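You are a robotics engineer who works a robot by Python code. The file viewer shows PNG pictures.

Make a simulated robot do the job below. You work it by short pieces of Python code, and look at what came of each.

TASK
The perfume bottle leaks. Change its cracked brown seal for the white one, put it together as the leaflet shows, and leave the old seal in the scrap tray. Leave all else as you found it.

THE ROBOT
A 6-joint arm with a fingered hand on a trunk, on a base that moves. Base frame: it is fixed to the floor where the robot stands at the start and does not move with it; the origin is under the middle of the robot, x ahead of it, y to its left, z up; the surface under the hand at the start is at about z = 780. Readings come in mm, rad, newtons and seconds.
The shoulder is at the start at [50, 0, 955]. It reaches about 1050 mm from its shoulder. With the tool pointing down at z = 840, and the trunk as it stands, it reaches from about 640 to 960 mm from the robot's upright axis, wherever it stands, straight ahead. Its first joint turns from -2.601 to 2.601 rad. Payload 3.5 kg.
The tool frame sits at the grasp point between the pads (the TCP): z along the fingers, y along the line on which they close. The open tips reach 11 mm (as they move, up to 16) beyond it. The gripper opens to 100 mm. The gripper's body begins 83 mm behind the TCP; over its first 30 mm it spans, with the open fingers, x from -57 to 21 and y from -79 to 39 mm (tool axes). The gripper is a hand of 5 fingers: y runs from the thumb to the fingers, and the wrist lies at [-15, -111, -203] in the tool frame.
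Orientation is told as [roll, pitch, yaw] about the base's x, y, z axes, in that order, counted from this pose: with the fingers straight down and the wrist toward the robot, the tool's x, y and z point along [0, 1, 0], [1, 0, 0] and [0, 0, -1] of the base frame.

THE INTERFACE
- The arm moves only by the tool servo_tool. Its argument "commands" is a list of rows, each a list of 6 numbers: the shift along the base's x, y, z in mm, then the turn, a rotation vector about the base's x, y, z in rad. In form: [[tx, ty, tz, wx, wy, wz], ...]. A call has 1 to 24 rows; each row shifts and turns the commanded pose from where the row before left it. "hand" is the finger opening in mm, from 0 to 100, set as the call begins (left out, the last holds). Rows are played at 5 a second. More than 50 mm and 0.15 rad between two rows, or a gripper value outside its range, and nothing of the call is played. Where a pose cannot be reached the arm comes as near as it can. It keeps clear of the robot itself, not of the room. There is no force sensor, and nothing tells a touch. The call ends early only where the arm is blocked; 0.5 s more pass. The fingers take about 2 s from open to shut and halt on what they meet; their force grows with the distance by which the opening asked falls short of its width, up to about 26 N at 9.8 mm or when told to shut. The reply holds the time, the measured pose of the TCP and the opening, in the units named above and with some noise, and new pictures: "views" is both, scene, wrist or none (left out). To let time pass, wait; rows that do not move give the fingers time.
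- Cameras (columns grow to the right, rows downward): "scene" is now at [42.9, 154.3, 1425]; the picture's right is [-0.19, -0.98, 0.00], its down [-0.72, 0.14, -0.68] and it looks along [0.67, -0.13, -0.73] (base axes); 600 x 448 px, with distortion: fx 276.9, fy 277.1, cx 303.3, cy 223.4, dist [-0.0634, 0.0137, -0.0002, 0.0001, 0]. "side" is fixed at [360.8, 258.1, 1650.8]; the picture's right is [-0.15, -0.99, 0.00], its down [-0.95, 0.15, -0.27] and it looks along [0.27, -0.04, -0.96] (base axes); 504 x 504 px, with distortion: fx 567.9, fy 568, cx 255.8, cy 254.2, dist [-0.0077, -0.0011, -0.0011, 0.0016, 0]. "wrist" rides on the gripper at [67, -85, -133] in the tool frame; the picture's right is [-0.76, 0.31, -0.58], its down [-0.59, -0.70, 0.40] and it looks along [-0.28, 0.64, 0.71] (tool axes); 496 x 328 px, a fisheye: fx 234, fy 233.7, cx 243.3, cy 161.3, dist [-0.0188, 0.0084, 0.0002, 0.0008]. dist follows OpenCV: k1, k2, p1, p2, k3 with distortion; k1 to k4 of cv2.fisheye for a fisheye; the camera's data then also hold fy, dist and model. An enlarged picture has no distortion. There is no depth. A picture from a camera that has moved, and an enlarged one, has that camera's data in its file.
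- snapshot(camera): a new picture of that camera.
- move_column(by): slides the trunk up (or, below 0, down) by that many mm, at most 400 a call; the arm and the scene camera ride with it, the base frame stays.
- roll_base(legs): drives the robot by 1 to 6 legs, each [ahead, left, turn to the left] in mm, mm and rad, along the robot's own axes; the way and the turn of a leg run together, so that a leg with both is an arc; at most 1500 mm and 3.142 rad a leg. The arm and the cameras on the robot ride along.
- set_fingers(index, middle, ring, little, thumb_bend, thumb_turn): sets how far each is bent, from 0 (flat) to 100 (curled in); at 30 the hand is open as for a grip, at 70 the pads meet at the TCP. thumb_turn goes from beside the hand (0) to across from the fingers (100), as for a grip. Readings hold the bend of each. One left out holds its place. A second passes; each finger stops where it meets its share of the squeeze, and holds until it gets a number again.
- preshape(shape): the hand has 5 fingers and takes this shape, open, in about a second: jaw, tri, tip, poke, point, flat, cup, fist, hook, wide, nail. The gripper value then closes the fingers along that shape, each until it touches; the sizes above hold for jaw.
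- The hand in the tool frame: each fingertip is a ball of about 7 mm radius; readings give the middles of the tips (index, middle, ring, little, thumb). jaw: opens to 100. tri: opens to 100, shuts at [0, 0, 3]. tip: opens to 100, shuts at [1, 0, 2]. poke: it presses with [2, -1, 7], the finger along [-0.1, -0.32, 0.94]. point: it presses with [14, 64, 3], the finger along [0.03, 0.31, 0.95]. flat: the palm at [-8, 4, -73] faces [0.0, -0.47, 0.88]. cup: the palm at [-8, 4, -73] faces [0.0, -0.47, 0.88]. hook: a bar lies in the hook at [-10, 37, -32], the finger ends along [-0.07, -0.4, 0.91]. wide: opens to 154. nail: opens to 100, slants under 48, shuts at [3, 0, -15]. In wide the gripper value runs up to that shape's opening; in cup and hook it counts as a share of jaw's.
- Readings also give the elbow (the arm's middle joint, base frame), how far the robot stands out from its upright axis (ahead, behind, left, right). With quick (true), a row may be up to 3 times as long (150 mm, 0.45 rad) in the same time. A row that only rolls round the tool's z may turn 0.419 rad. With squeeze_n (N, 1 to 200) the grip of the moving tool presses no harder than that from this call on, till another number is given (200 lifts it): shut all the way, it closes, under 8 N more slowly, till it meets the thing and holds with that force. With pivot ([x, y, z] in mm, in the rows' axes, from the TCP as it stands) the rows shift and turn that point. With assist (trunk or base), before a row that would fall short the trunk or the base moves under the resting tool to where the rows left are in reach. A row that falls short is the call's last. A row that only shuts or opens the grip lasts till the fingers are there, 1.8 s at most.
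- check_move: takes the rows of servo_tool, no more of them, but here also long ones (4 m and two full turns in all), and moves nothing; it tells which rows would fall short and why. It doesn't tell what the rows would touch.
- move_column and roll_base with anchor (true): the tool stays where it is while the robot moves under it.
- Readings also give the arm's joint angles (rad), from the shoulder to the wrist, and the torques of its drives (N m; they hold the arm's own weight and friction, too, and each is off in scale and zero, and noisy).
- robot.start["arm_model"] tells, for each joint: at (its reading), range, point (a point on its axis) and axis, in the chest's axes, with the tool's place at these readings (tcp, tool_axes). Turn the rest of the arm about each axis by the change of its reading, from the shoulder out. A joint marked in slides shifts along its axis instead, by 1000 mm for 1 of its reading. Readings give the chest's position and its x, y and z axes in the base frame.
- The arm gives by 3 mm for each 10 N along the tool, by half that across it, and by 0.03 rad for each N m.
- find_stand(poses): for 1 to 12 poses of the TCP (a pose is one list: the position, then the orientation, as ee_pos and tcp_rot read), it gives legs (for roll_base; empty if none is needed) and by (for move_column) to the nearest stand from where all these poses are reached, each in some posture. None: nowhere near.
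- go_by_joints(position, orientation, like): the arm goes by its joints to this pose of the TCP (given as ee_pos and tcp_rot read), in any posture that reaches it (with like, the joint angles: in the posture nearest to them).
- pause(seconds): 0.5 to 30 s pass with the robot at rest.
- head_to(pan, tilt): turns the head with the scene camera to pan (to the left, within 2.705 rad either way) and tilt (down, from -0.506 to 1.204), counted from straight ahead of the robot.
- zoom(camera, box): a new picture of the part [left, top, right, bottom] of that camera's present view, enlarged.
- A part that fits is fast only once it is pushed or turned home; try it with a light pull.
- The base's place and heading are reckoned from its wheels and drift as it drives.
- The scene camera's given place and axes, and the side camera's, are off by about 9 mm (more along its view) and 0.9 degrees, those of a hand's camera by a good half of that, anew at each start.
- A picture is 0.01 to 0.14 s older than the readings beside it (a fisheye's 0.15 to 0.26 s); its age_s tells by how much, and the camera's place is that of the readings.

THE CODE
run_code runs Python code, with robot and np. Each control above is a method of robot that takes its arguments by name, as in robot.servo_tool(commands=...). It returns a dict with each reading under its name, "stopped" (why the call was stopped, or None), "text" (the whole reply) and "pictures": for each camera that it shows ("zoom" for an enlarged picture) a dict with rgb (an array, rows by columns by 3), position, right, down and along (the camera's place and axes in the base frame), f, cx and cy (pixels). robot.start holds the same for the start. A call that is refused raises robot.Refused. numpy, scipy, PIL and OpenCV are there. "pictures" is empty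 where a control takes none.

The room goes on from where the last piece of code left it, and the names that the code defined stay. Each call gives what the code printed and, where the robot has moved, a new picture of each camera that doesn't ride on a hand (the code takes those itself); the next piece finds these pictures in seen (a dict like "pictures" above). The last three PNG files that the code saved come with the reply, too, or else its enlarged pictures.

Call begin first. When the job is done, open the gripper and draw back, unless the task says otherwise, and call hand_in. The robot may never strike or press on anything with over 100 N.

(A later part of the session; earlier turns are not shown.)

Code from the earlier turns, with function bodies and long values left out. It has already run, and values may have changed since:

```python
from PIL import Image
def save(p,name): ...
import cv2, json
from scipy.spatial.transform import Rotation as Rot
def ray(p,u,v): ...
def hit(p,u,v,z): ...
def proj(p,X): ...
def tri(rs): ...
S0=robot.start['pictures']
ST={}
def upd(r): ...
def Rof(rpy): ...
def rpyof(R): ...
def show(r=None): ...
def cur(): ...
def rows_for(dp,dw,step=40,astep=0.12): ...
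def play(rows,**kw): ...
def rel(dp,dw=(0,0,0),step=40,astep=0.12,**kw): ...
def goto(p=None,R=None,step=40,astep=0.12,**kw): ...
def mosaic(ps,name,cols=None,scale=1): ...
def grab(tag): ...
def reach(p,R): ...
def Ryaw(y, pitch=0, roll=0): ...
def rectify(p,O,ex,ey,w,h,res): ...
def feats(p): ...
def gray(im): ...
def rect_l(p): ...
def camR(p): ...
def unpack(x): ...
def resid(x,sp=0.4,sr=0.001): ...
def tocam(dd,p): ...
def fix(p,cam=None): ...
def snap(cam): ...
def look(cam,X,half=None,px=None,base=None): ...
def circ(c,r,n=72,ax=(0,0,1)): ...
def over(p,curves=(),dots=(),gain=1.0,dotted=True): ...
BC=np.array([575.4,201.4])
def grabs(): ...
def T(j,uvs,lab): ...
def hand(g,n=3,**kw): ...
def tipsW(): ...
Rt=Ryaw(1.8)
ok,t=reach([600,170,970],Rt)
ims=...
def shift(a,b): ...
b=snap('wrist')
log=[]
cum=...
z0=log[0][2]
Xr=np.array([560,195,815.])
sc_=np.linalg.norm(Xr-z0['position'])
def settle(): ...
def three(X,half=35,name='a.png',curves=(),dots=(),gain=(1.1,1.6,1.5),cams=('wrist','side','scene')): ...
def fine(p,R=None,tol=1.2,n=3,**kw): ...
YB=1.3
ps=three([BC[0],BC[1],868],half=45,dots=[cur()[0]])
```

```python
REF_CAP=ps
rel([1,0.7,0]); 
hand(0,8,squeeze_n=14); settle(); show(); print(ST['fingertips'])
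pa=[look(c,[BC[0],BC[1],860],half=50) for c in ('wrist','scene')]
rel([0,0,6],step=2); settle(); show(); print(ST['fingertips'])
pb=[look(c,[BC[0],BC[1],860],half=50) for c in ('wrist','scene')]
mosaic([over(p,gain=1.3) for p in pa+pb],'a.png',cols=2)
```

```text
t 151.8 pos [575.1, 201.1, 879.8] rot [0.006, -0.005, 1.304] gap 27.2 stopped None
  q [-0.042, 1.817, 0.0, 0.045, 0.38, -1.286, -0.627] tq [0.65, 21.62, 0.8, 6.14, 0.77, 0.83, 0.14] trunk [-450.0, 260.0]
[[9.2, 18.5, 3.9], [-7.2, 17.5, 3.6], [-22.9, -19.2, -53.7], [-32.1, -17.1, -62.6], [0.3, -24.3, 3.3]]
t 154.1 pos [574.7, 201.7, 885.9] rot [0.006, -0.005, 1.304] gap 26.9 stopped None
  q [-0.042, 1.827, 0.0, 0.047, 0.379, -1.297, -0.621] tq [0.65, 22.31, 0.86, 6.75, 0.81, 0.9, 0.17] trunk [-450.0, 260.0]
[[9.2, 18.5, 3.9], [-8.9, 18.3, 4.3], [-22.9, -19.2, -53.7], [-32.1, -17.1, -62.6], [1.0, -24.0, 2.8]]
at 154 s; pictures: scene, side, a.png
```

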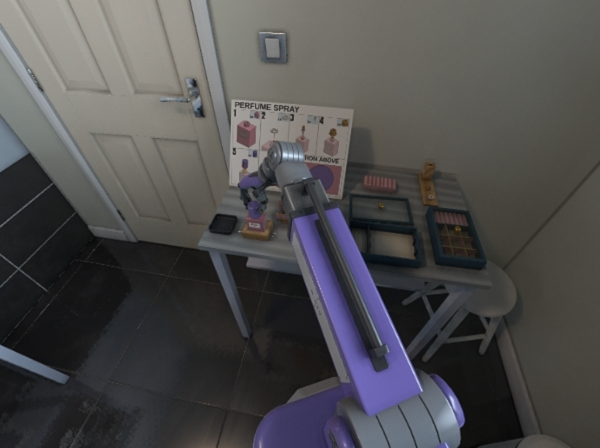

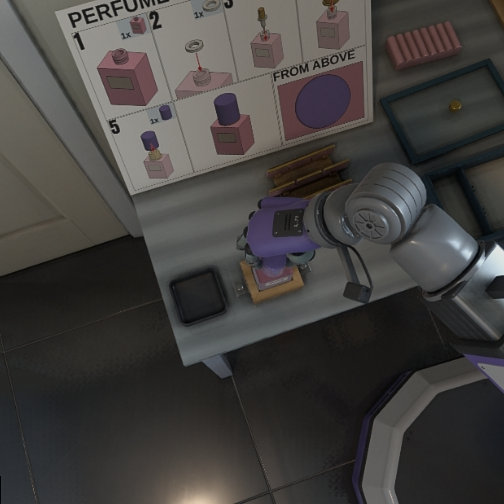

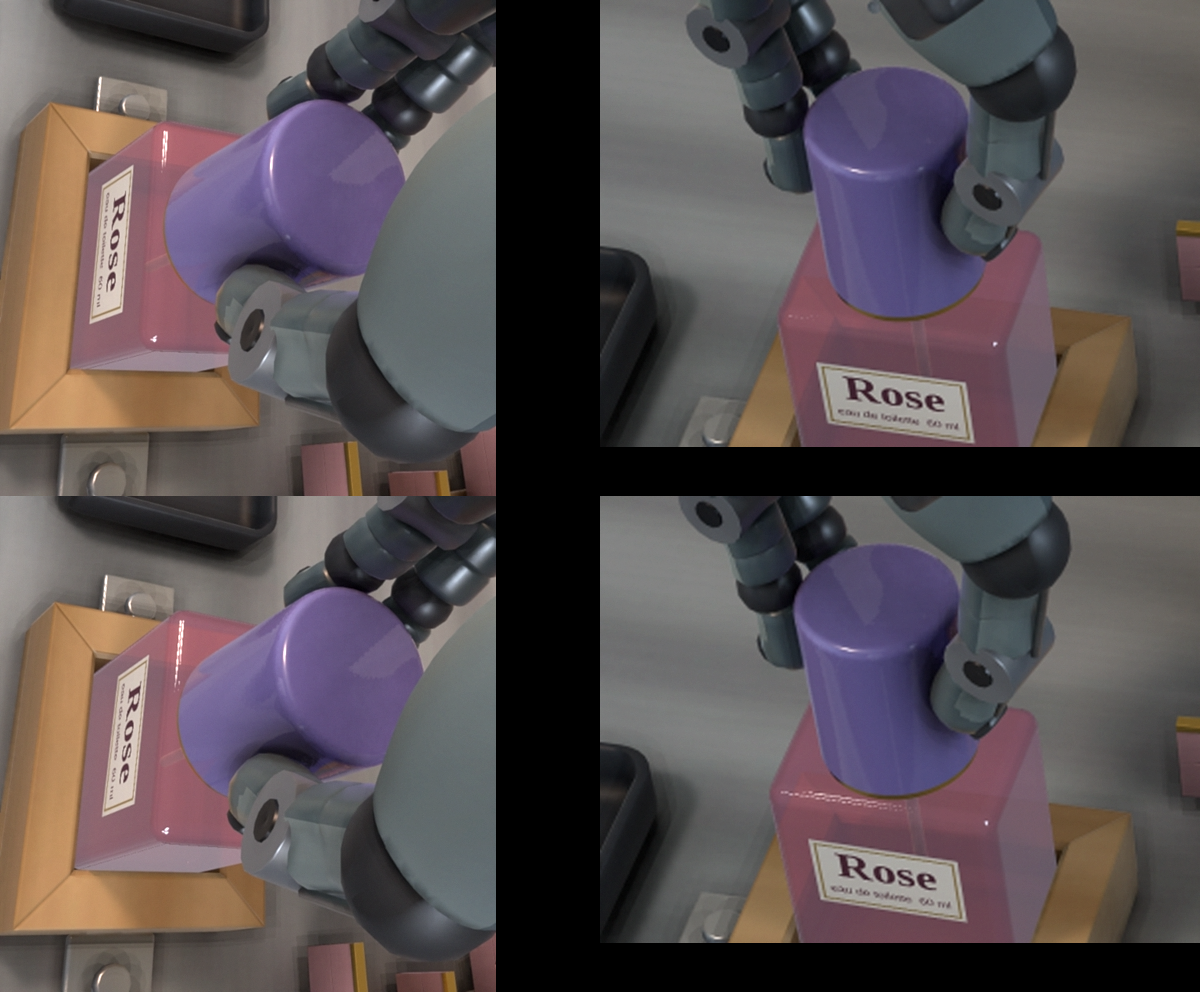

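```python
def tq(n=4):
    a=[]
    for i in range(n): settle(); a.append(ST['joint torques'])
    return np.mean(a,0)
print('lifted',tq())
rel([0,0,-5.5],step=2); t0=tq(); print('down',ST['ee_pos'],t0)
SB=snap('scene')
def sv(X=(575.4,201.4,850),px=26): return look('scene',X,px=px,base=SB)
ims=[sv()]
uy=np.array([-np.sin(0.174),np.cos(0.174),0]); ux=np.array([np.cos(0.174),np.sin(0.174),0])
for i in range(3):
    rel(uy*2); t=tq(2); print(ST['ee_pos'],t-t0,ST['fingertips'][0],ST['fingertips'][1],ST['fingertips'][4]); ims.append(sv())
mosaic([over(p,[circ([BC[0],BC[1],891.2],17)],gain=1.4) for p in ims],'a.png',cols=2)
```

```text
lifted [ 0.573 22.58   0.795  7.067  0.887  0.968  0.165]
down [574.8, 200.9, 881.6] [ 0.562 22.582  0.815  6.55   0.932  1.02   0.148]
[574.4, 203.6, 881.9] [-0.088  0.183  0.005  0.35   0.092  0.085  0.022] [9.2, 18.5, 3.9] [-8.9, 18.3, 4.3] [-0.4, -23.8, 3.6]
[574.4, 205.0, 881.4] [-0.603 -0.647  0.02   0.54   0.267  0.115  0.057] [9.2, 18.5, 3.9] [-8.9, 18.3, 4.3] [-0.4, -23.8, 3.6]
[572.8, 208.8, 881.3] [-0.823  0.078 -0.05   1.145  0.527  0.465  0.092] [9.2, 18.5, 3.9] [-8.9, 18.3, 4.3] [-0.4, -23.8, 3.6]
at 164 s; pictures: scene, side, a.png
```

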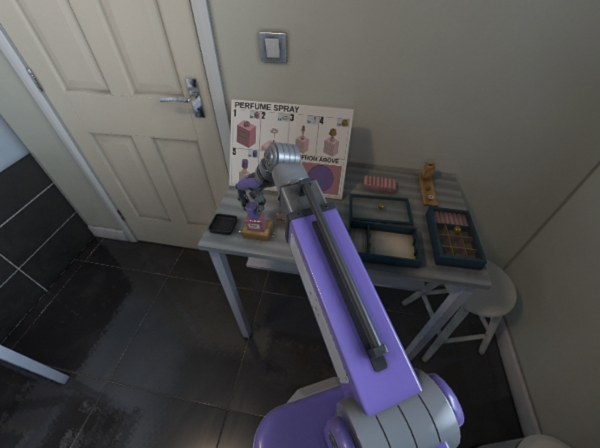

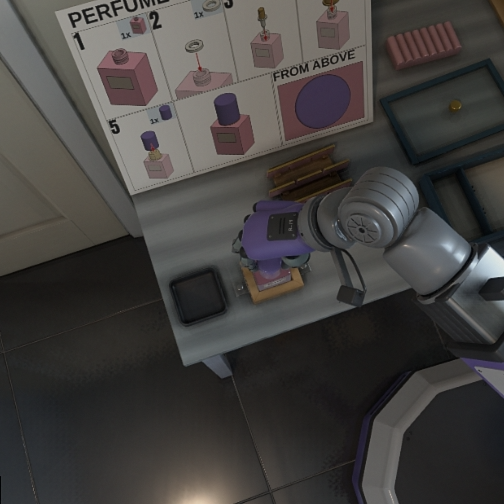

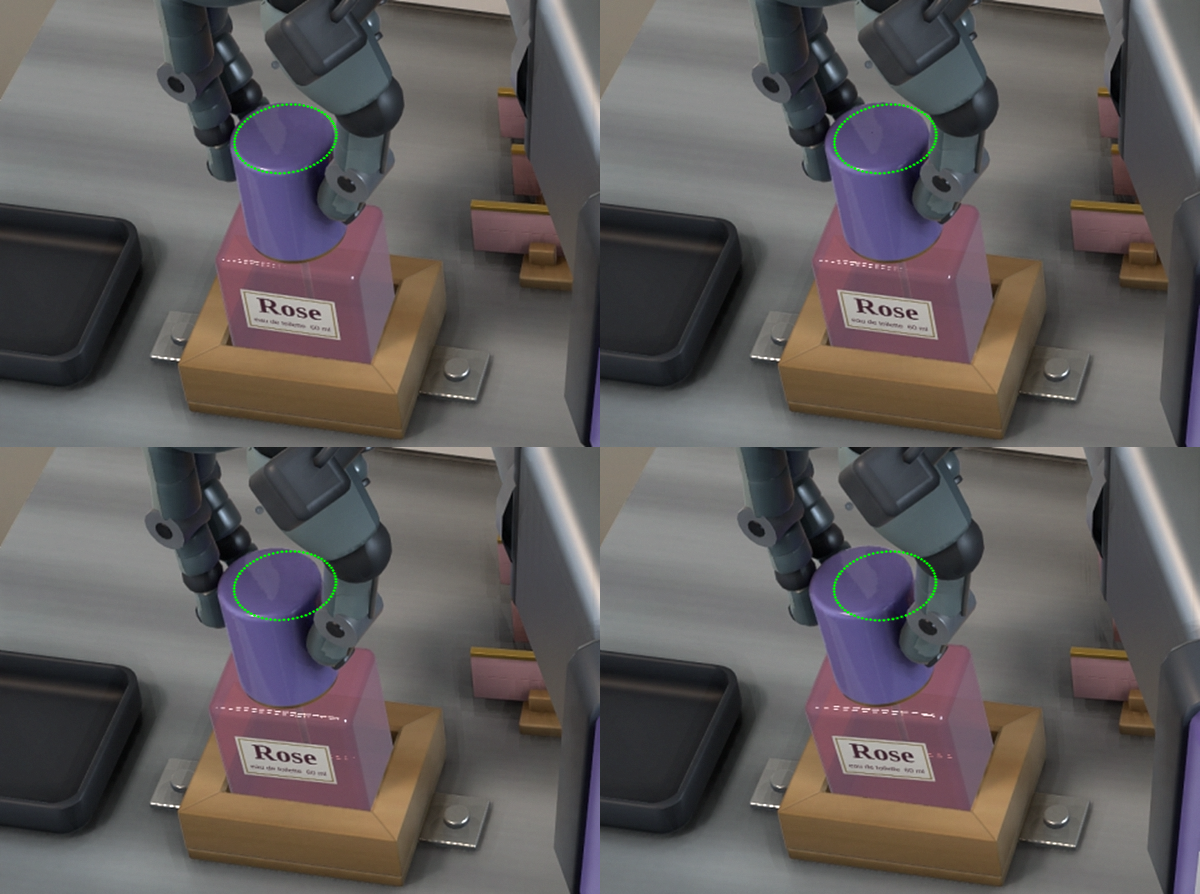

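```python
ims=[sv(px=22)]
for i in range(3):
    rel([0,0,2]); t=tq(2); print(ST['ee_pos'],t-t0,ST['fingertips'][0],ST['fingertips'][1],ST['fingertips'][4]); ims.append(sv(px=22))
mosaic([over(p,[circ([BC[0],BC[1],891.2],17)],gain=1.4) for p in ims],'a.png',cols=2)
```

```text
[573.0, 208.3, 883.3] [-0.328 -1.162 -0.03  -0.015  0.003 -0.17   0.017] [9.2, 18.5, 3.9] [-8.9, 18.3, 4.3] [0.4, -23.9, 2.6]
[573.7, 206.7, 884.7] [-0.372 -0.947  0.01  -0.06  -0.022 -0.185  0.012] [9.2, 18.5, 3.9] [-8.9, 18.3, 4.3] [0.8, -23.9, 2.9]
[572.7, 208.2, 887.4] [-0.312 -0.877 -0.02   0.235  0.062 -0.175  0.027] [9.2, 18.5, 3.9] [-8.9, 18.3, 4.3] [0.8, -23.9, 2.9]
at 169 s; pictures: scene, side, a.png
```

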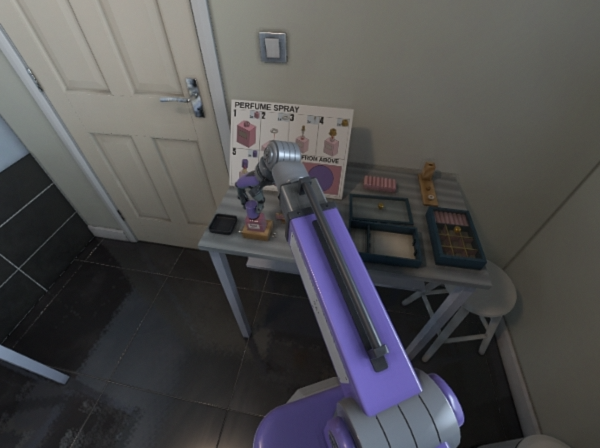

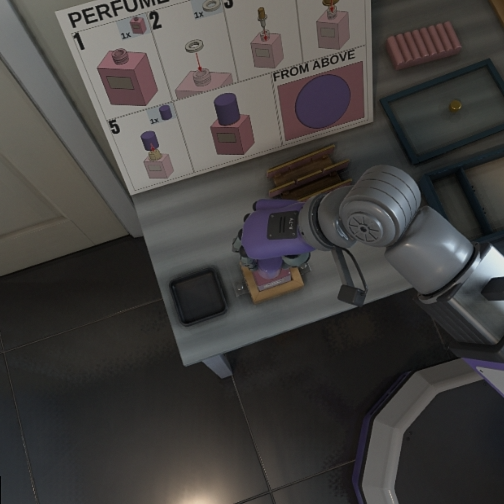

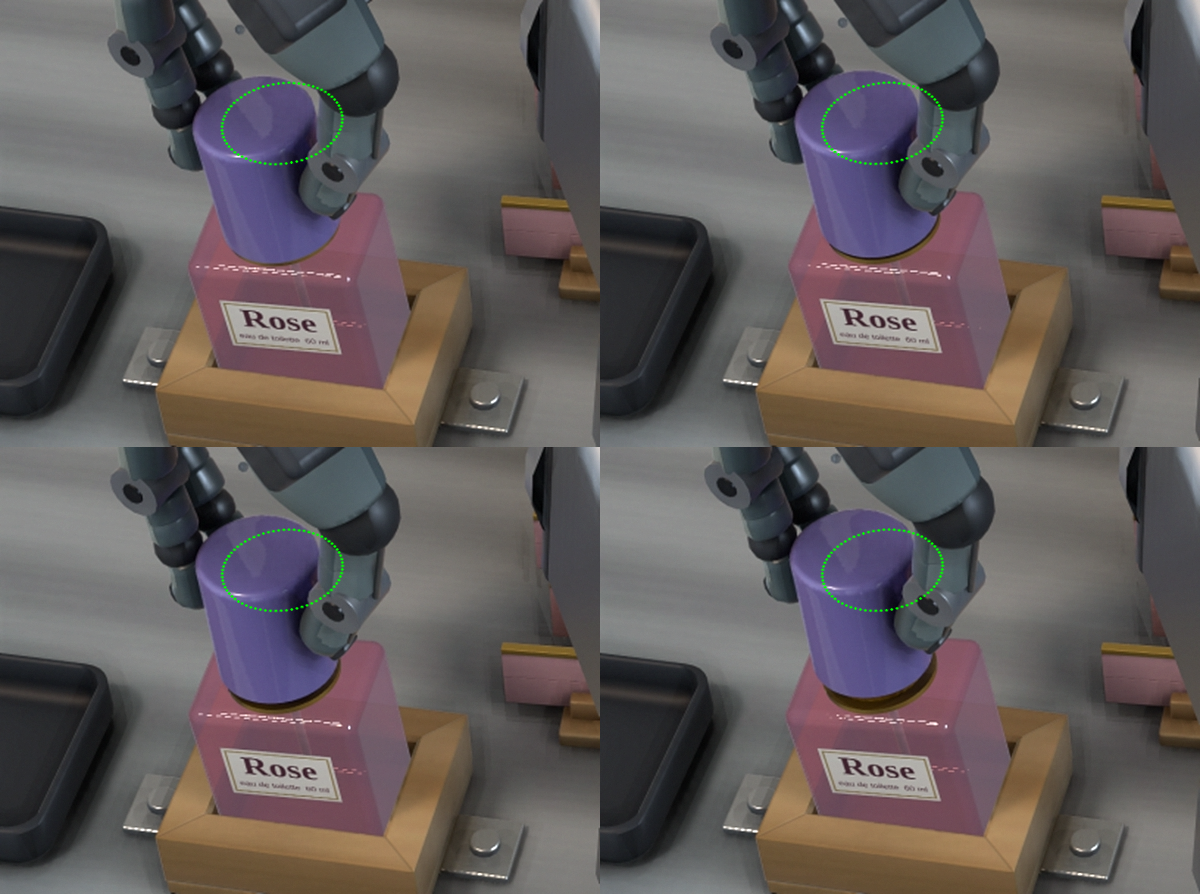

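```python
ims=[]
rel(-uy*6+[0,0,2],step=1.5); t=tq(1); print(ST['ee_pos'],t-t0); ims.append(sv(px=26))
rel([0,0,8],step=2); t=tq(1); print(ST['ee_pos'],t-t0); ims.append(sv(px=26))
mosaic([over(p,[circ([BC[0],BC[1],891.2],17)],gain=1.4) for p in ims],'a.png',cols=2)
```

```text
[574.4, 201.3, 889.3] [-0.042 -1.312 -0.065 -0.14  -0.142 -0.31  -0.018]
[575.4, 202.0, 896.1] [-0.042 -1.712  0.045  0.18  -0.182 -0.3   -0.018]
at 172 s; pictures: scene, side, a.png
```

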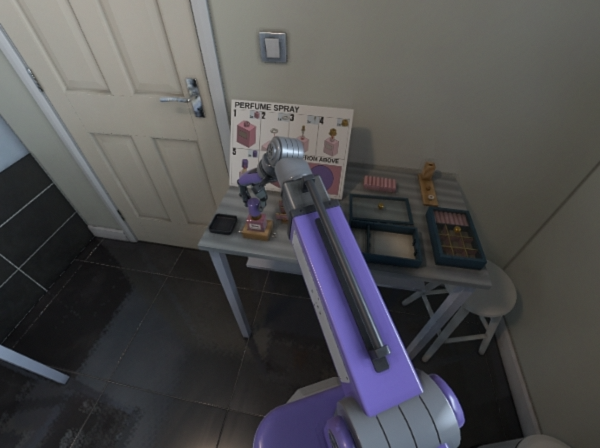

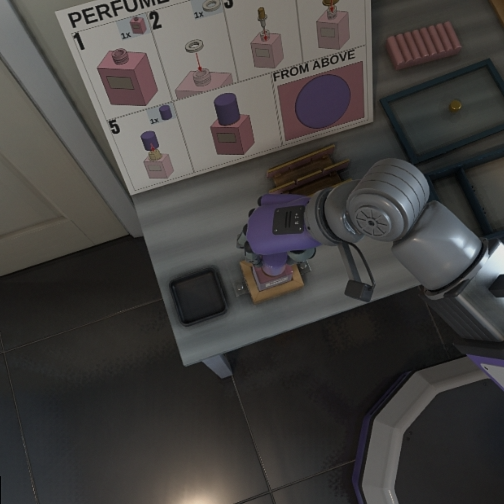

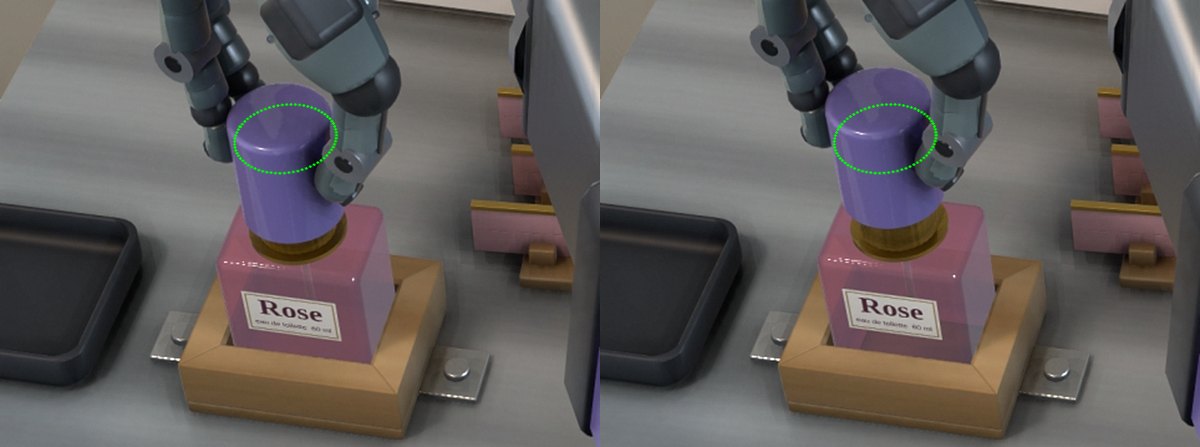

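```python
rel([0,0,16],step=4); rel([0,0,25],step=10); settle(); show()
p,R=cur()
CAPP=np.array([665,318.]); COLP=np.array([660,248.])
ps=three(p+[0,0,-30],half=55,curves=[circ(p+[0,0,11.4],17),circ(p+[0,0,-30],17)])
s0=fix(S0['side'],'side'); 
Image.fromarray(cv2.resize(over(s0,[circ([*CAPP,780],17,24),circ([*COLP,780],17,24)],gain=1.5)[100:400,100:400],None,fx=2,fy=2)).save('b.png')
print('tray',hit(s0,199,296,790), 'leaflet',hit(s0,133,193,780),hit(s0,373,122,780),'rack',hit(s0,266,175,800),hit(s0,286,232,800))
```

```text
t 175.3 pos [574.4, 203.3, 936.2] rot [0.008, -0.004, 1.304] gap 27.5 stopped None
  q [-0.045, 1.918, 0.0, 0.063, 0.37, -1.379, -0.585] tq [0.56, 21.21, 0.79, 8.68, 0.72, 0.89, 0.12] trunk [-450.0, 260.0]
tray [561.538 316.442 790.   ] leaflet [750.953 400.995 780.   ] [811.928 -12.286 780.   ] rack [737.88  182.955 800.   ] [638.053 168.014 800.   ]
at 175 s; pictures: scene, side, a.png, b.png
```

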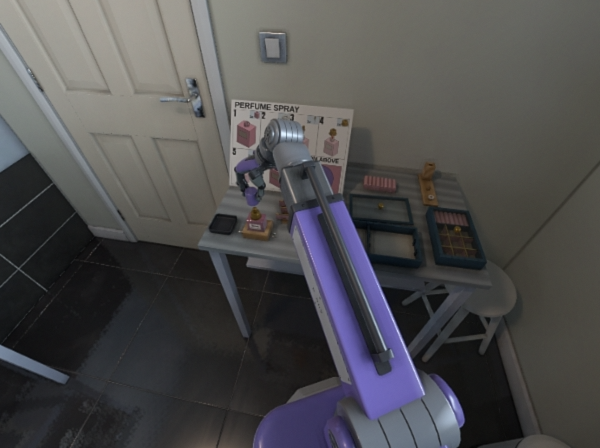

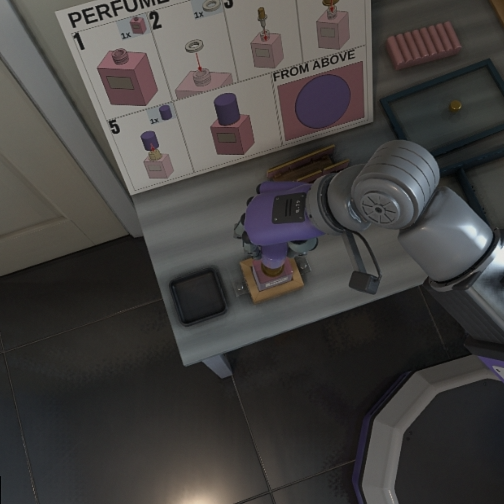

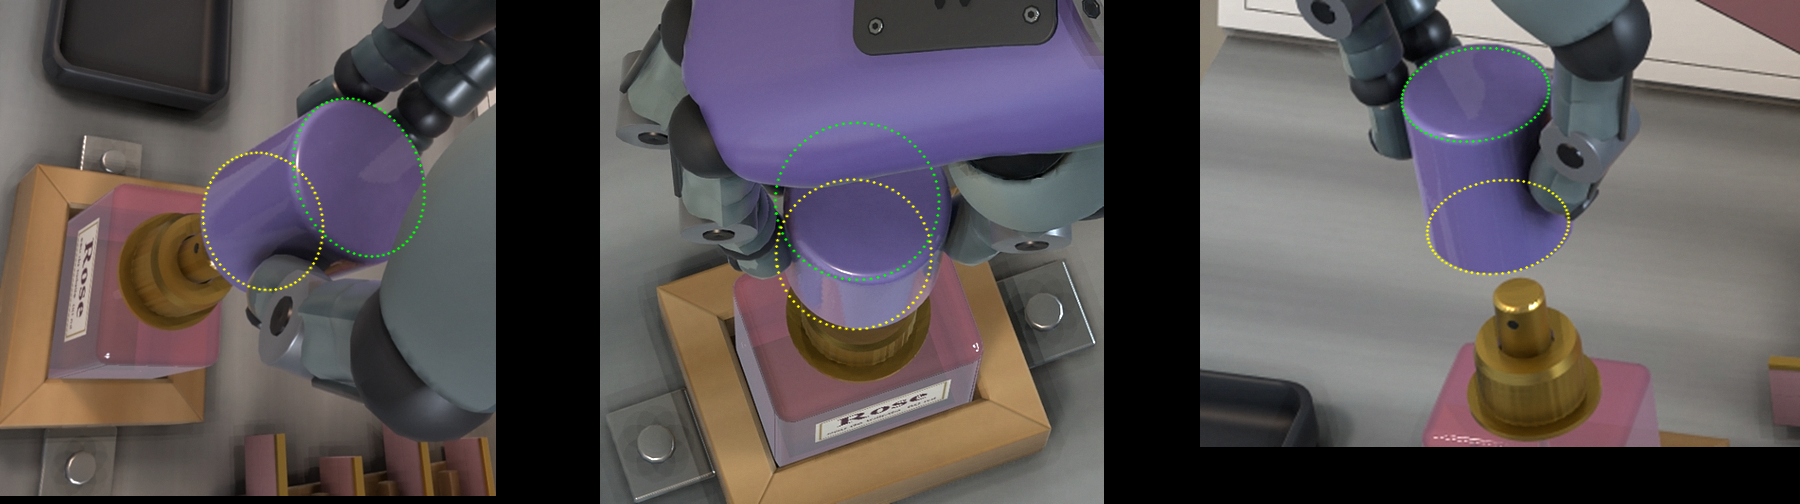

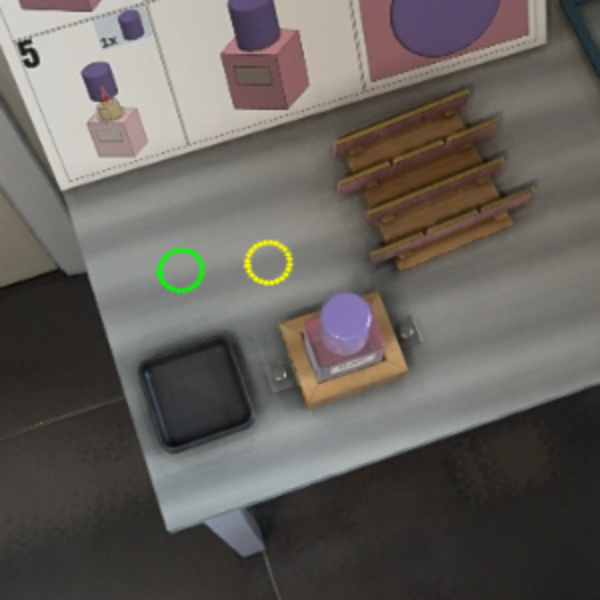

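```python
CAPP=np.array([668,325.])
goto([*CAPP,936],Ryaw(1.2),step=25); goto([*CAPP,825],step=20); settle(); show()
t1=tq(2)
goto([*CAPP,813],step=4); t=tq(2); print(ST['ee_pos'],t-t1)
for i in range(6):
    rel([0,0,-1]); t=tq(2); print(ST['ee_pos'],t-t1)
    if (t-t1)[1]<-1.3: break
p,R=cur()
ps=three(p+[0,0,-15],half=45,curves=[circ([p[0],p[1],780],17)])
```

```text
t 179.9 pos [668.7, 321.8, 827.4] rot [-0.007, 0.002, 1.201] gap 25.8 stopped None
  q [-0.112, 1.688, 0.0, 0.176, 0.288, -1.108, -0.503] tq [0.64, 27.19, 0.73, 2.56, 0.59, 0.94, 0.12] trunk [-450.0, 260.0]
[669.8, 325.2, 811.3] [-0.02   0.28   0.015 -0.62   0.    -0.005  0.01 ]
[667.9, 325.7, 810.5] [-0.03   0.21   0.025 -0.645 -0.03   0.01   0.01 ]
[667.7, 326.2, 809.0] [-0.01   0.21   0.01  -0.395 -0.015  0.015  0.015]
[667.4, 324.8, 807.7] [-0.22  -1.895  0.1   -1.425 -0.06  -0.27   0.005]
at 188 s; pictures: scene, side, a.png
```

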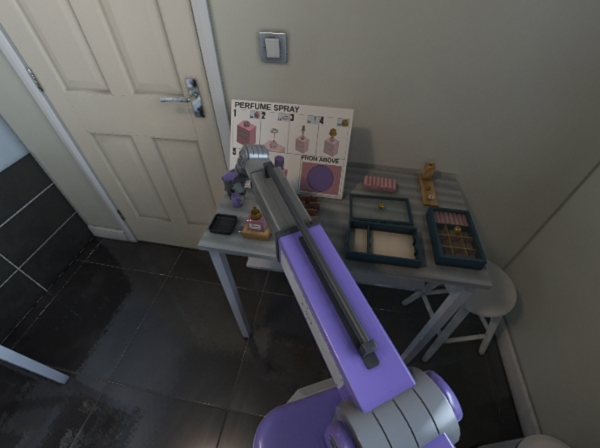

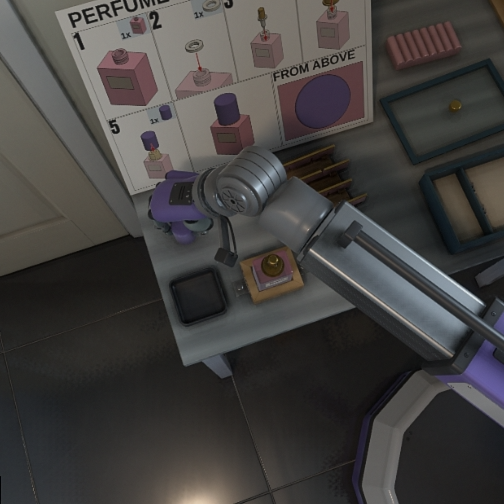

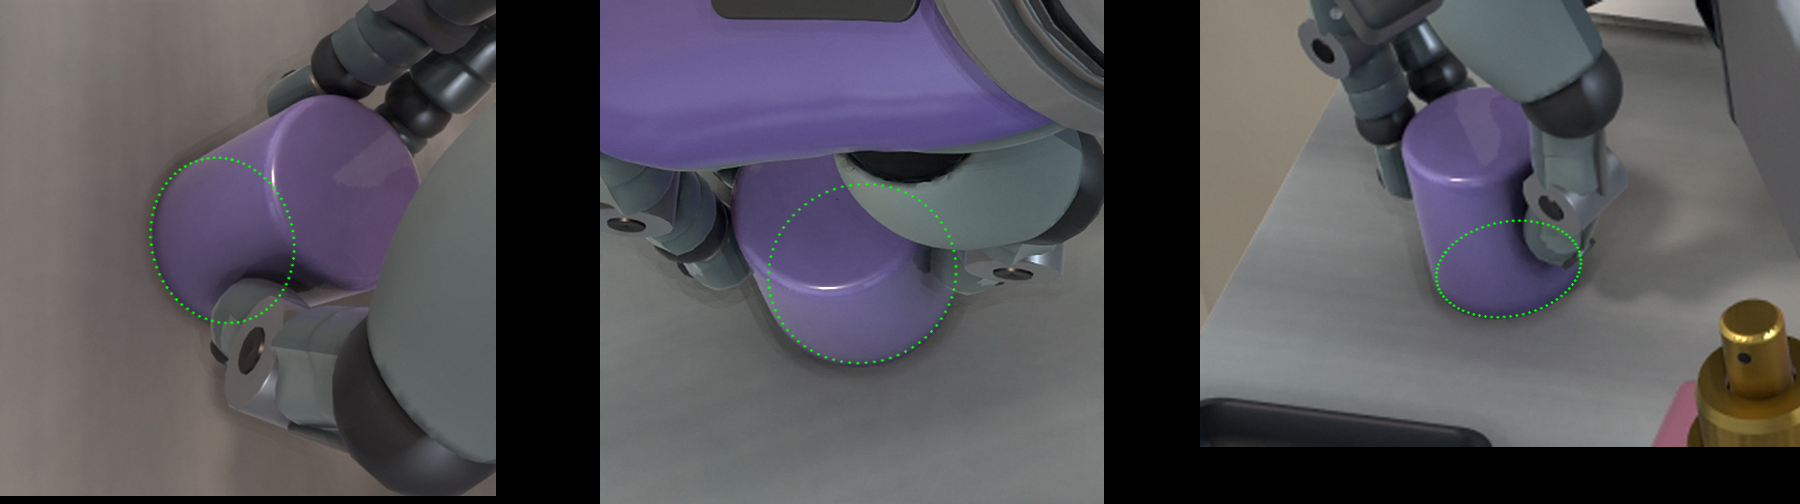

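```python
rel([0,0,0.7]); hand(54,7); settle(); rel([0,0,40],step=10); rel([0,0,80],step=30); settle()
CAPV=[look(c,[*CAPP,805],half=40) for c in('side','scene')]
CV=[]
for p,y in (([590,215,930],1.3),([600,130,930],0.6),([640,190,930],0.3)):
    ok,t=reach(p,Ryaw(y))
    if not ok: print(t); continue
    goto(p,Ryaw(y)); settle(); CV.append(look('wrist',[*BC,862],half=28))
goto([670,150,950],Ryaw(1.0)); settle()
CV+=[look('side',[*BC,862],half=28),look('scene',[*BC,862],half=28)]
mosaic([over(p,gain=1.4) for p in CV]+[over(CAPV[1],gain=1.4)],'a.png',cols=3)
```

```text
at 202 s; pictures: scene, side, a.png
```

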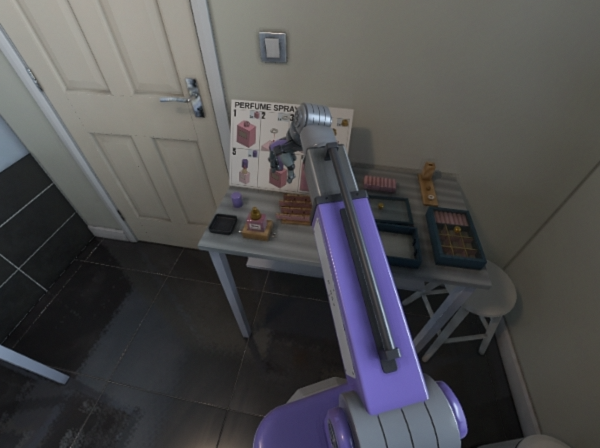

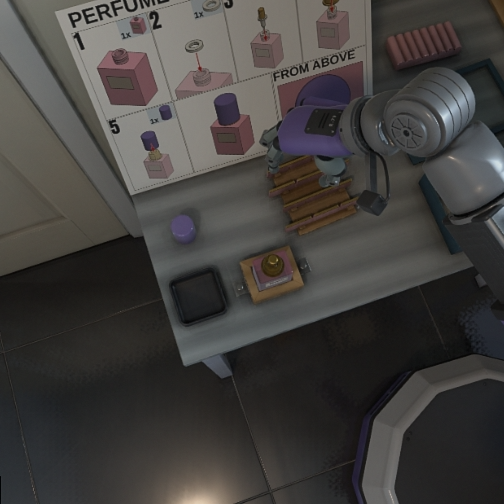

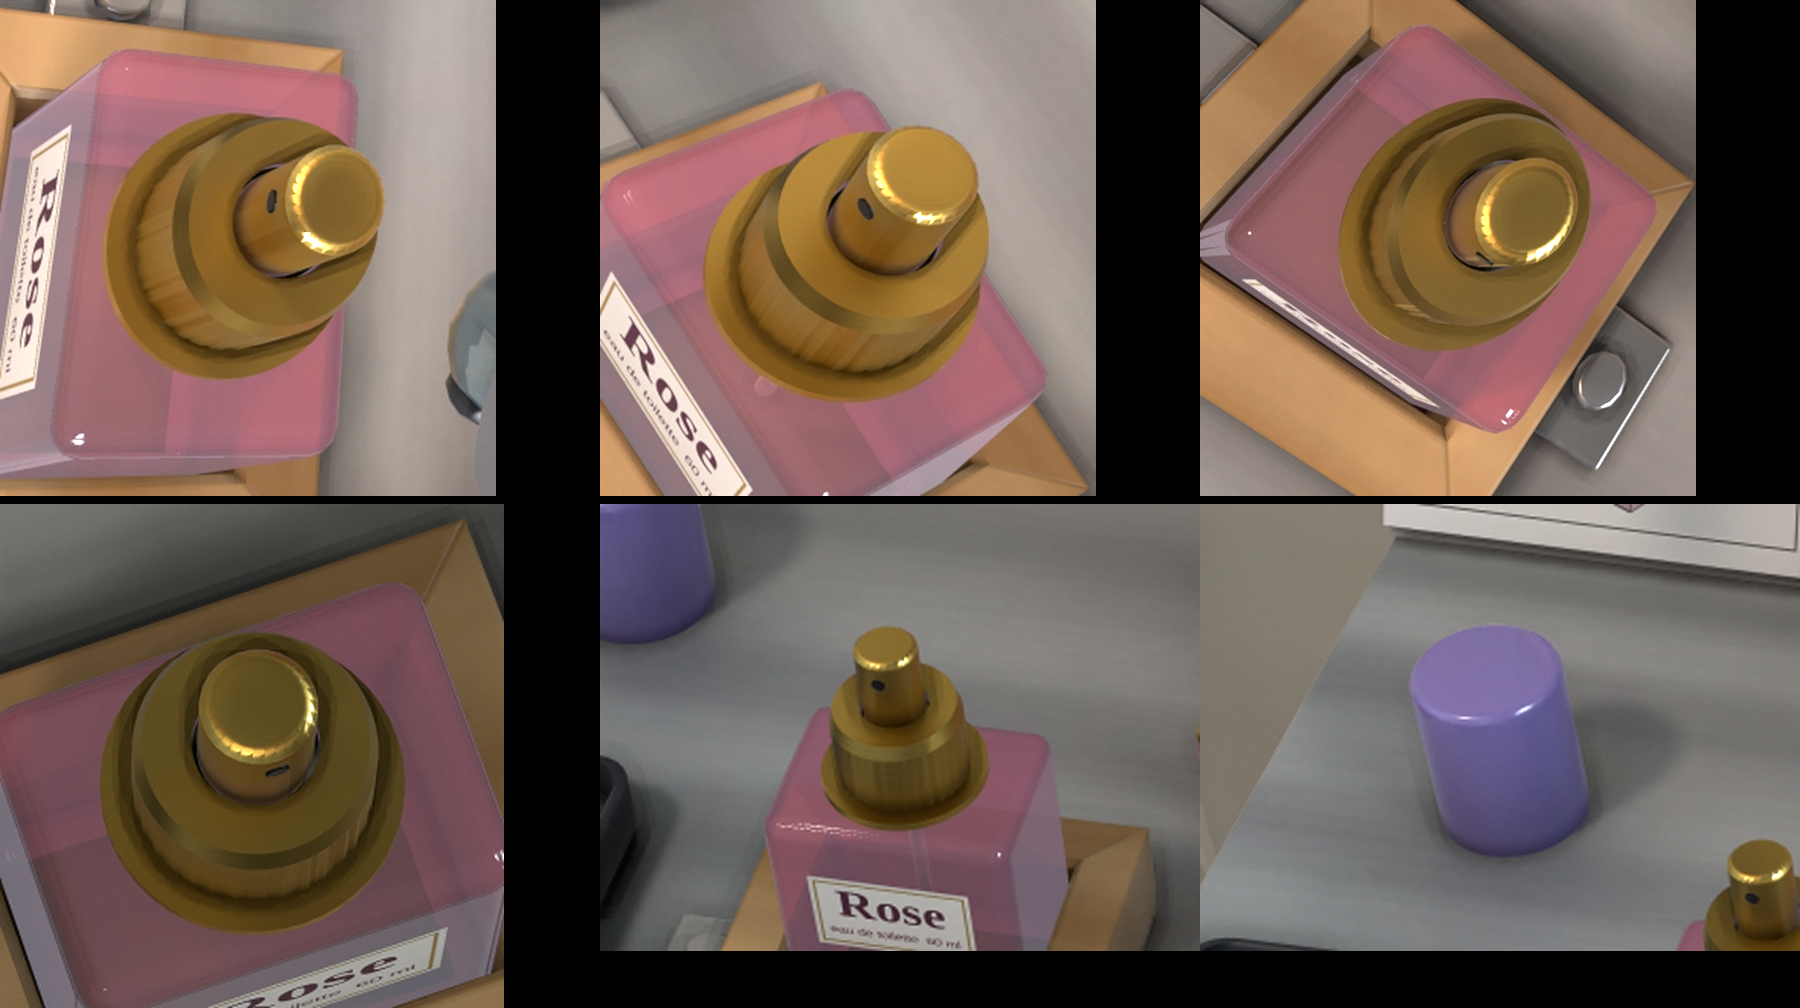

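```python
offs=[(0,0),(600,0),(1200,0),(0,504),(600,504)]
def TT(ps,uvs,offs,lab=''):
    X,e=tri([ray(p,uv[0]-o[0],uv[1]-o[1]) for p,uv,o in zip(ps,uvs,offs) if uv is not None]); print(lab,X,e); return X
HT=TT(CV,[(337,198),(924,172),(1528,207),(259,703),(885,646)],offs,'head top')
NZ=TT(CV,[(272,201),(866,208),(1484,259),(277,772),(878,685)],offs,'nozzle'); print('nozzle dir',np.arctan2(*(NZ-HT)[1::-1]))
c=HT[:2]
mosaic([over(p,[circ([*c,HT[2]-0.8],6.3,24),circ([*c,867],12.5,36),circ([*c,865],14,36),circ([*c,849],17,36),circ([*c,867],7,24)],gain=1.3) for p in CV],'a.png',cols=3)
```

```text
head top [575.815 201.172 884.214] [0.32, 0.6, 0.56, 0.44, 0.71]
nozzle [569.298 200.016 879.942] [0.37, 0.83, 0.67, 0.5, 0.85]
nozzle dir -2.9659819409827675
at 202 s; pictures: a.png
```

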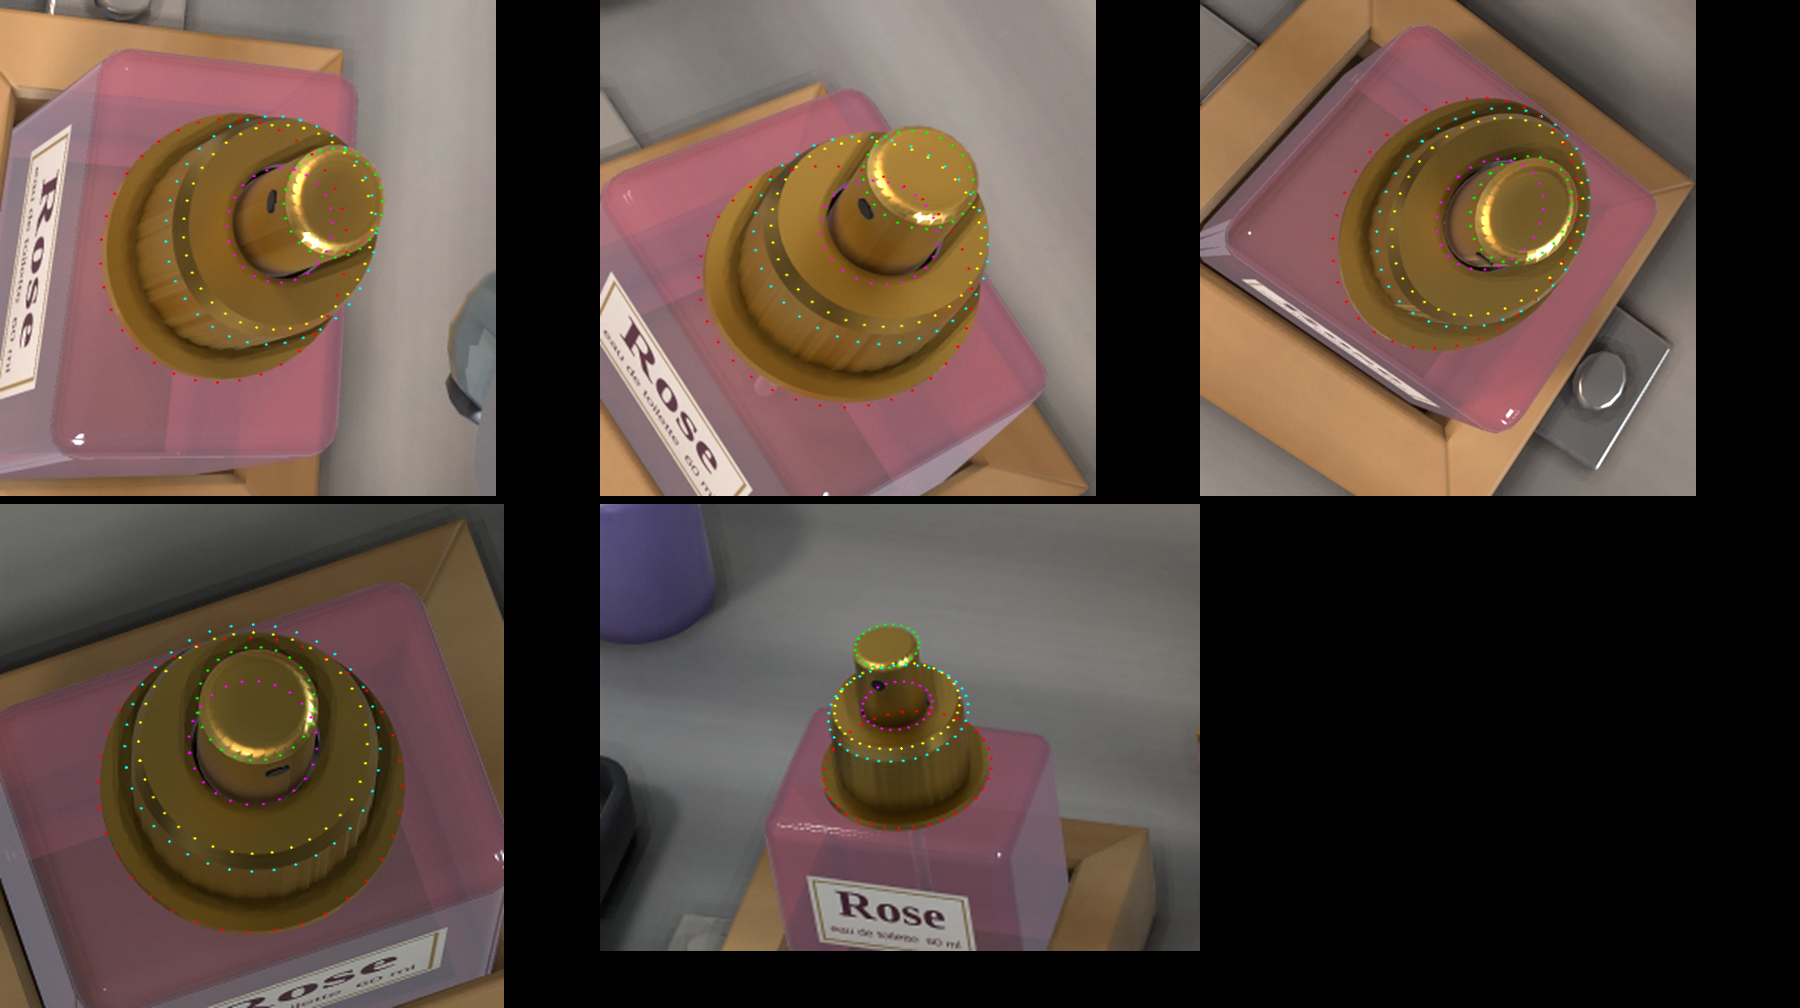

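```python
BC=np.array([575.6,201.2])
goto([*BC,925],Ryaw(0.8)); settle()
p0,Rc=cur()
for y in (-0.8,-0.5,-0.3,0,0.4,0.8,1.3,1.6,1.8):
    c=robot.check_move(commands=[list(np.r_[np.array([*BC,863.5])-p0,0,0,0]),[0,0,0,0,0,y-0.8]]); print(y,c['text'].split('\n')[0])
```

```text
-0.8 every row is in reach
-0.5 every row is in reach
-0.3 every row is in reach
0 every row is in reach
0.4 every row is in reach
0.8 every row is in reach
1.3 every row is in reach
1.6 every row is in reach
1.8 every row is in reach
at 204 s; pictures: scene, side
```

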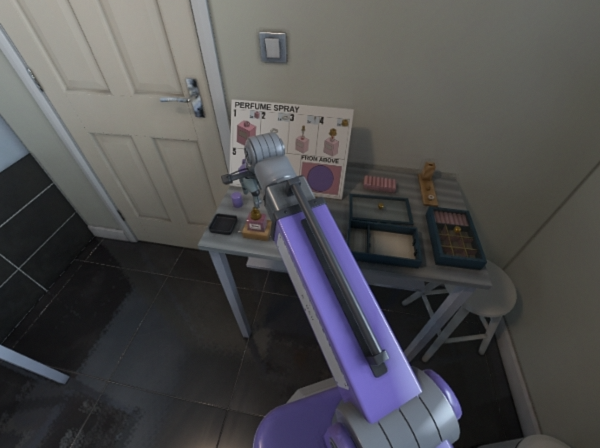

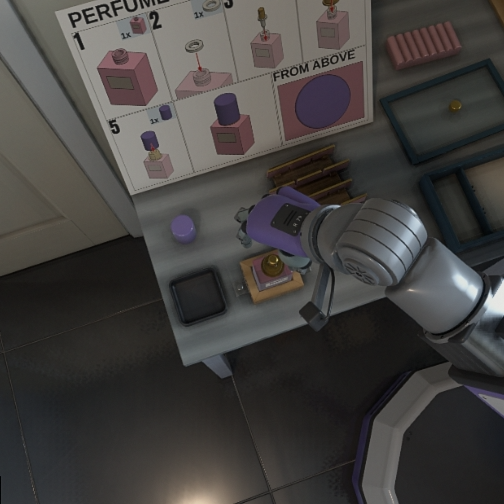

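```python
AM=robot.start['arm_model']
def fk(q):
    pts=np.array(AM['point'],float); ax=np.array(AM['axis'],float); tcp=np.array(AM['tcp'],float)
    for j in range(7):
        dq=q[j]-AM['at'][j]
        if np.linalg.norm(ax[j])<0.5: continue
        if AM['slides'][j]:
            s=ax[j]*dq*1000; pts[j+1:]+=s; tcp=tcp+s
        else:
            Rj=Rot.from_rotvec(ax[j]/np.linalg.norm(ax[j])*dq).as_matrix()
            pts[j+1:]=(pts[j+1:]-pts[j])@Rj.T+pts[j]; ax[j+1:]=ax[j+1:]@Rj.T; tcp=Rj@(tcp-pts[j])+pts[j]
    C=np.array(ST['chest axes']).T; o=np.array(ST['chest position'])
    return pts@C.T+o,ax@C.T,C@tcp+o
def jac(q):
    pts,ax,tcp=fk(q); J=[]
    for j in (0,1,3,4,5,6):
        J.append(np.r_[ax[j],0,0,0] if AM['slides'][j] else np.r_[np.cross(ax[j],(tcp-pts[j])/1000),ax[j]])
    return np.array(J)
SIG=np.array([0.15,0.3,0.15,0.04,0.04,0.02])
def wrench(dt,q=None,tp=0.3):
    # what the tool exerts on the world (N, N m), weak prior on moments
    J=jac(q or ST['joint angles']); dt=np.array(dt)[[0,1,3,4,5,6]]
    A=np.vstack([J/SIG[:,None],np.diag([0,0,0,1/tp,1/tp,1/tp])]); return np.linalg.lstsq(A,np.r_[dt/SIG,np.zeros(6)],rcond=None)[0]
print(fk(ST['joint angles'])[2],ST['ee_pos'])
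hand(46,3)
fine(np.array([*BC,893]),Ryaw(-0.1)); rel([0,0,-29.5],step=8); settle(); show()
DRY=[]
for i in range(8):
    rel([0,0,0],[0,0,0.2],astep=0.1); t=tq(1); DRY.append(t); print(ST['ee_pos'],ST['tcp_rot'],t)
ps=three([*BC,862],half=35,dots=[cur()[0]])
```

```text
[575.38  201.903 925.654] [577.7, 203.2, 923.7]
t 210.6 pos [576.2, 201.3, 862.3] rot [0.005, 0.002, -0.098] gap 45.8 stopped None
  q [-0.321, 1.78, 0.0, 0.054, -0.553, -1.449, 1.037] tq [0.63, 21.48, 0.8, 5.07, -0.73, 0.59, 0.12] trunk [-450.0, 260.0]
[577.3, 202.3, 863.1] [0.007, 0.005, 0.098] [ 0.62 20.33  0.77  5.3  -0.6   0.71  0.17]
[576.2, 202.2, 863.1] [0.001, 0.004, 0.296] [ 0.52 20.95  0.87  5.93 -0.46  0.88  0.15]
[576.0, 202.2, 863.5] [0.007, 0.001, 0.503] [ 0.57 20.31  0.77  5.57 -0.16  0.99  0.16]
[576.6, 201.9, 862.6] [0.003, 0.003, 0.702] [ 0.63 20.42  0.75  5.6   0.02  1.04  0.16]
[576.0, 201.9, 863.1] [0.01, 0.002, 0.899] [ 0.58 20.43  0.78  5.98  0.27  1.07  0.17]
[575.9, 201.0, 863.3] [0.006, 0.004, 1.098] [ 0.8  21.23  0.69  5.81  0.54  0.91  0.1 ]
[575.4, 201.7, 863.1] [0.004, -0.001, 1.301] [ 0.52 21.86  0.81  5.32  0.72  0.83  0.16]
[575.3, 201.6, 863.6] [0.003, 0.002, 1.505] [ 0.65 22.05  0.72  5.04  0.86  0.67  0.16]
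at 221 s; pictures: scene, side, a.png
```

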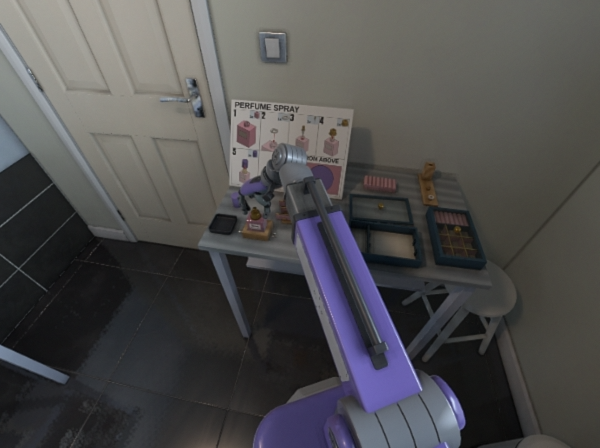

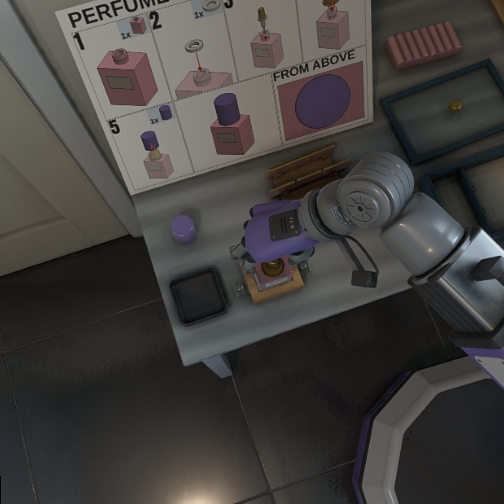

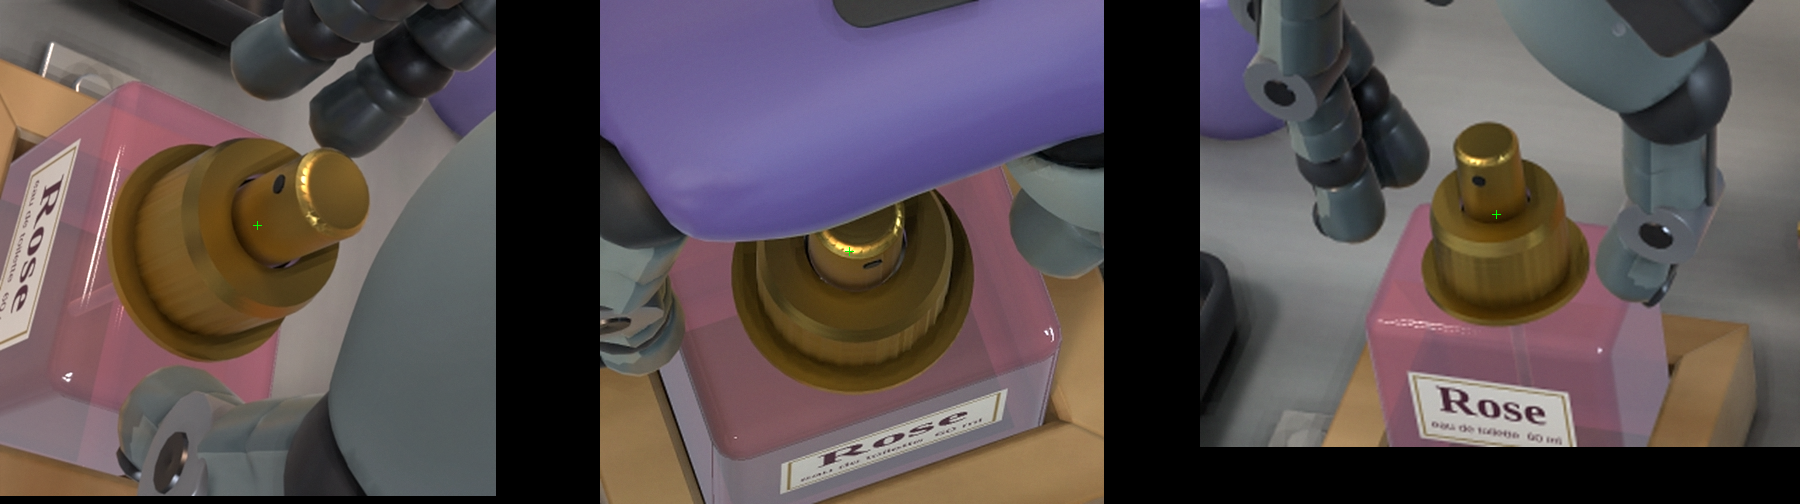

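```python
DRYB=[]
for i in range(8):
    rel([0,0,0],[0,0,-0.2],astep=0.1); DRYB.append(tq(1))
show()
hand(0,8,squeeze_n=20); settle(); print(ST['finger_gap'],ST['fingertips'])
ims=[look('wrist',[*BC,858],half=35)]
for i in range(8):
    r=rel([0,0,0.04],[0,0,0.2],astep=0.07); t=tq(1); print(ST['ee_pos'],ST['tcp_rot'],ST['finger_gap'],t-DRY[i],wrench(t-DRY[i]))
    if r['stopped']: break
    if i in (1,4,7): ims.append(look('wrist',[*BC,858],half=35))
ims+=[look('side',[*BC,850],half=45),look('scene',[*BC,855],half=40)]
mosaic([over(p,gain=1.3) for p in ims],'a.png',cols=3)
```

```text
t 231.9 pos [575.5, 201.4, 864.4] rot [0.007, -0.002, -0.1] gap 45.8 stopped None
  q [-0.323, 1.782, 0.0, 0.054, -0.557, -1.445, 1.04] tq [0.69, 21.42, 0.8, 5.23, -0.72, 0.6, 0.08] trunk [-450.0, 260.0]
17.7 [[9.8, 14.2, 4.1], [-10.3, 15.3, 3.2], [-22.7, -19.4, -54.2], [-32.1, -17.1, -62.6], [0.4, -18.0, 2.7]]
[575.1, 201.7, 864.3] [0.01, 0.002, 0.099] 18.0 [ 0.17  0.64  0.02  1.22 -0.13  0.3  -0.1 ] [ 1.129  0.442  1.002 -0.031  0.06   0.149]
[574.8, 202.4, 863.8] [0.003, 0.004, 0.292] 17.6 [ 0.98 -0.03 -0.1  -0.3  -0.51 -0.01 -0.28] [ 1.363 -1.472  0.001 -0.071 -0.097  0.215]
[574.7, 202.5, 864.4] [0.006, -0.004, 0.488] 17.5 [ 1.7  -1.13  0.03  0.31 -1.02 -0.01 -0.6 ] [ 3.169 -1.714 -1.98  -0.251 -0.285  0.361]
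[575.2, 202.9, 863.4] [0.006, -0.004, 0.686] 18.0 [ 1.94 -1.95  0.05 -0.51 -1.07 -0.19 -0.61] [ 3.023 -2.46  -3.501 -0.104 -0.299  0.369]
[575.8, 203.7, 865.1] [0.003, -0.005, 0.894] 18.6 [ 3.05 -2.48  0.02 -0.91 -1.62 -0.36 -0.54] [ 3.779 -3.813 -4.316 -0.183 -0.298  0.131]
[575.9, 202.2, 865.2] [0.001, -0.007, 1.101] 18.0 [ 1.64 -3.97  0.16 -1.66 -1.03 -0.65 -0.24] [ 1.763 -2.273 -6.704 -0.015 -0.056  0.053]
[576.5, 202.5, 864.9] [0.009, 0.001, 1.299] 19.1 [ 0.9  -2.84 -0.01  0.56 -0.65 -0.14 -0.22] [ 2.296 -0.183 -4.928  0.005  0.076  0.186]
[576.3, 202.3, 864.7] [0.006, 0.002, 1.495] 19.1 [ 0.84 -1.93  0.1   0.3  -0.8   0.02 -0.23] [ 1.691 -0.437 -3.562 -0.11  -0.144  0.057]
at 248 s; pictures: scene, side, a.png
```

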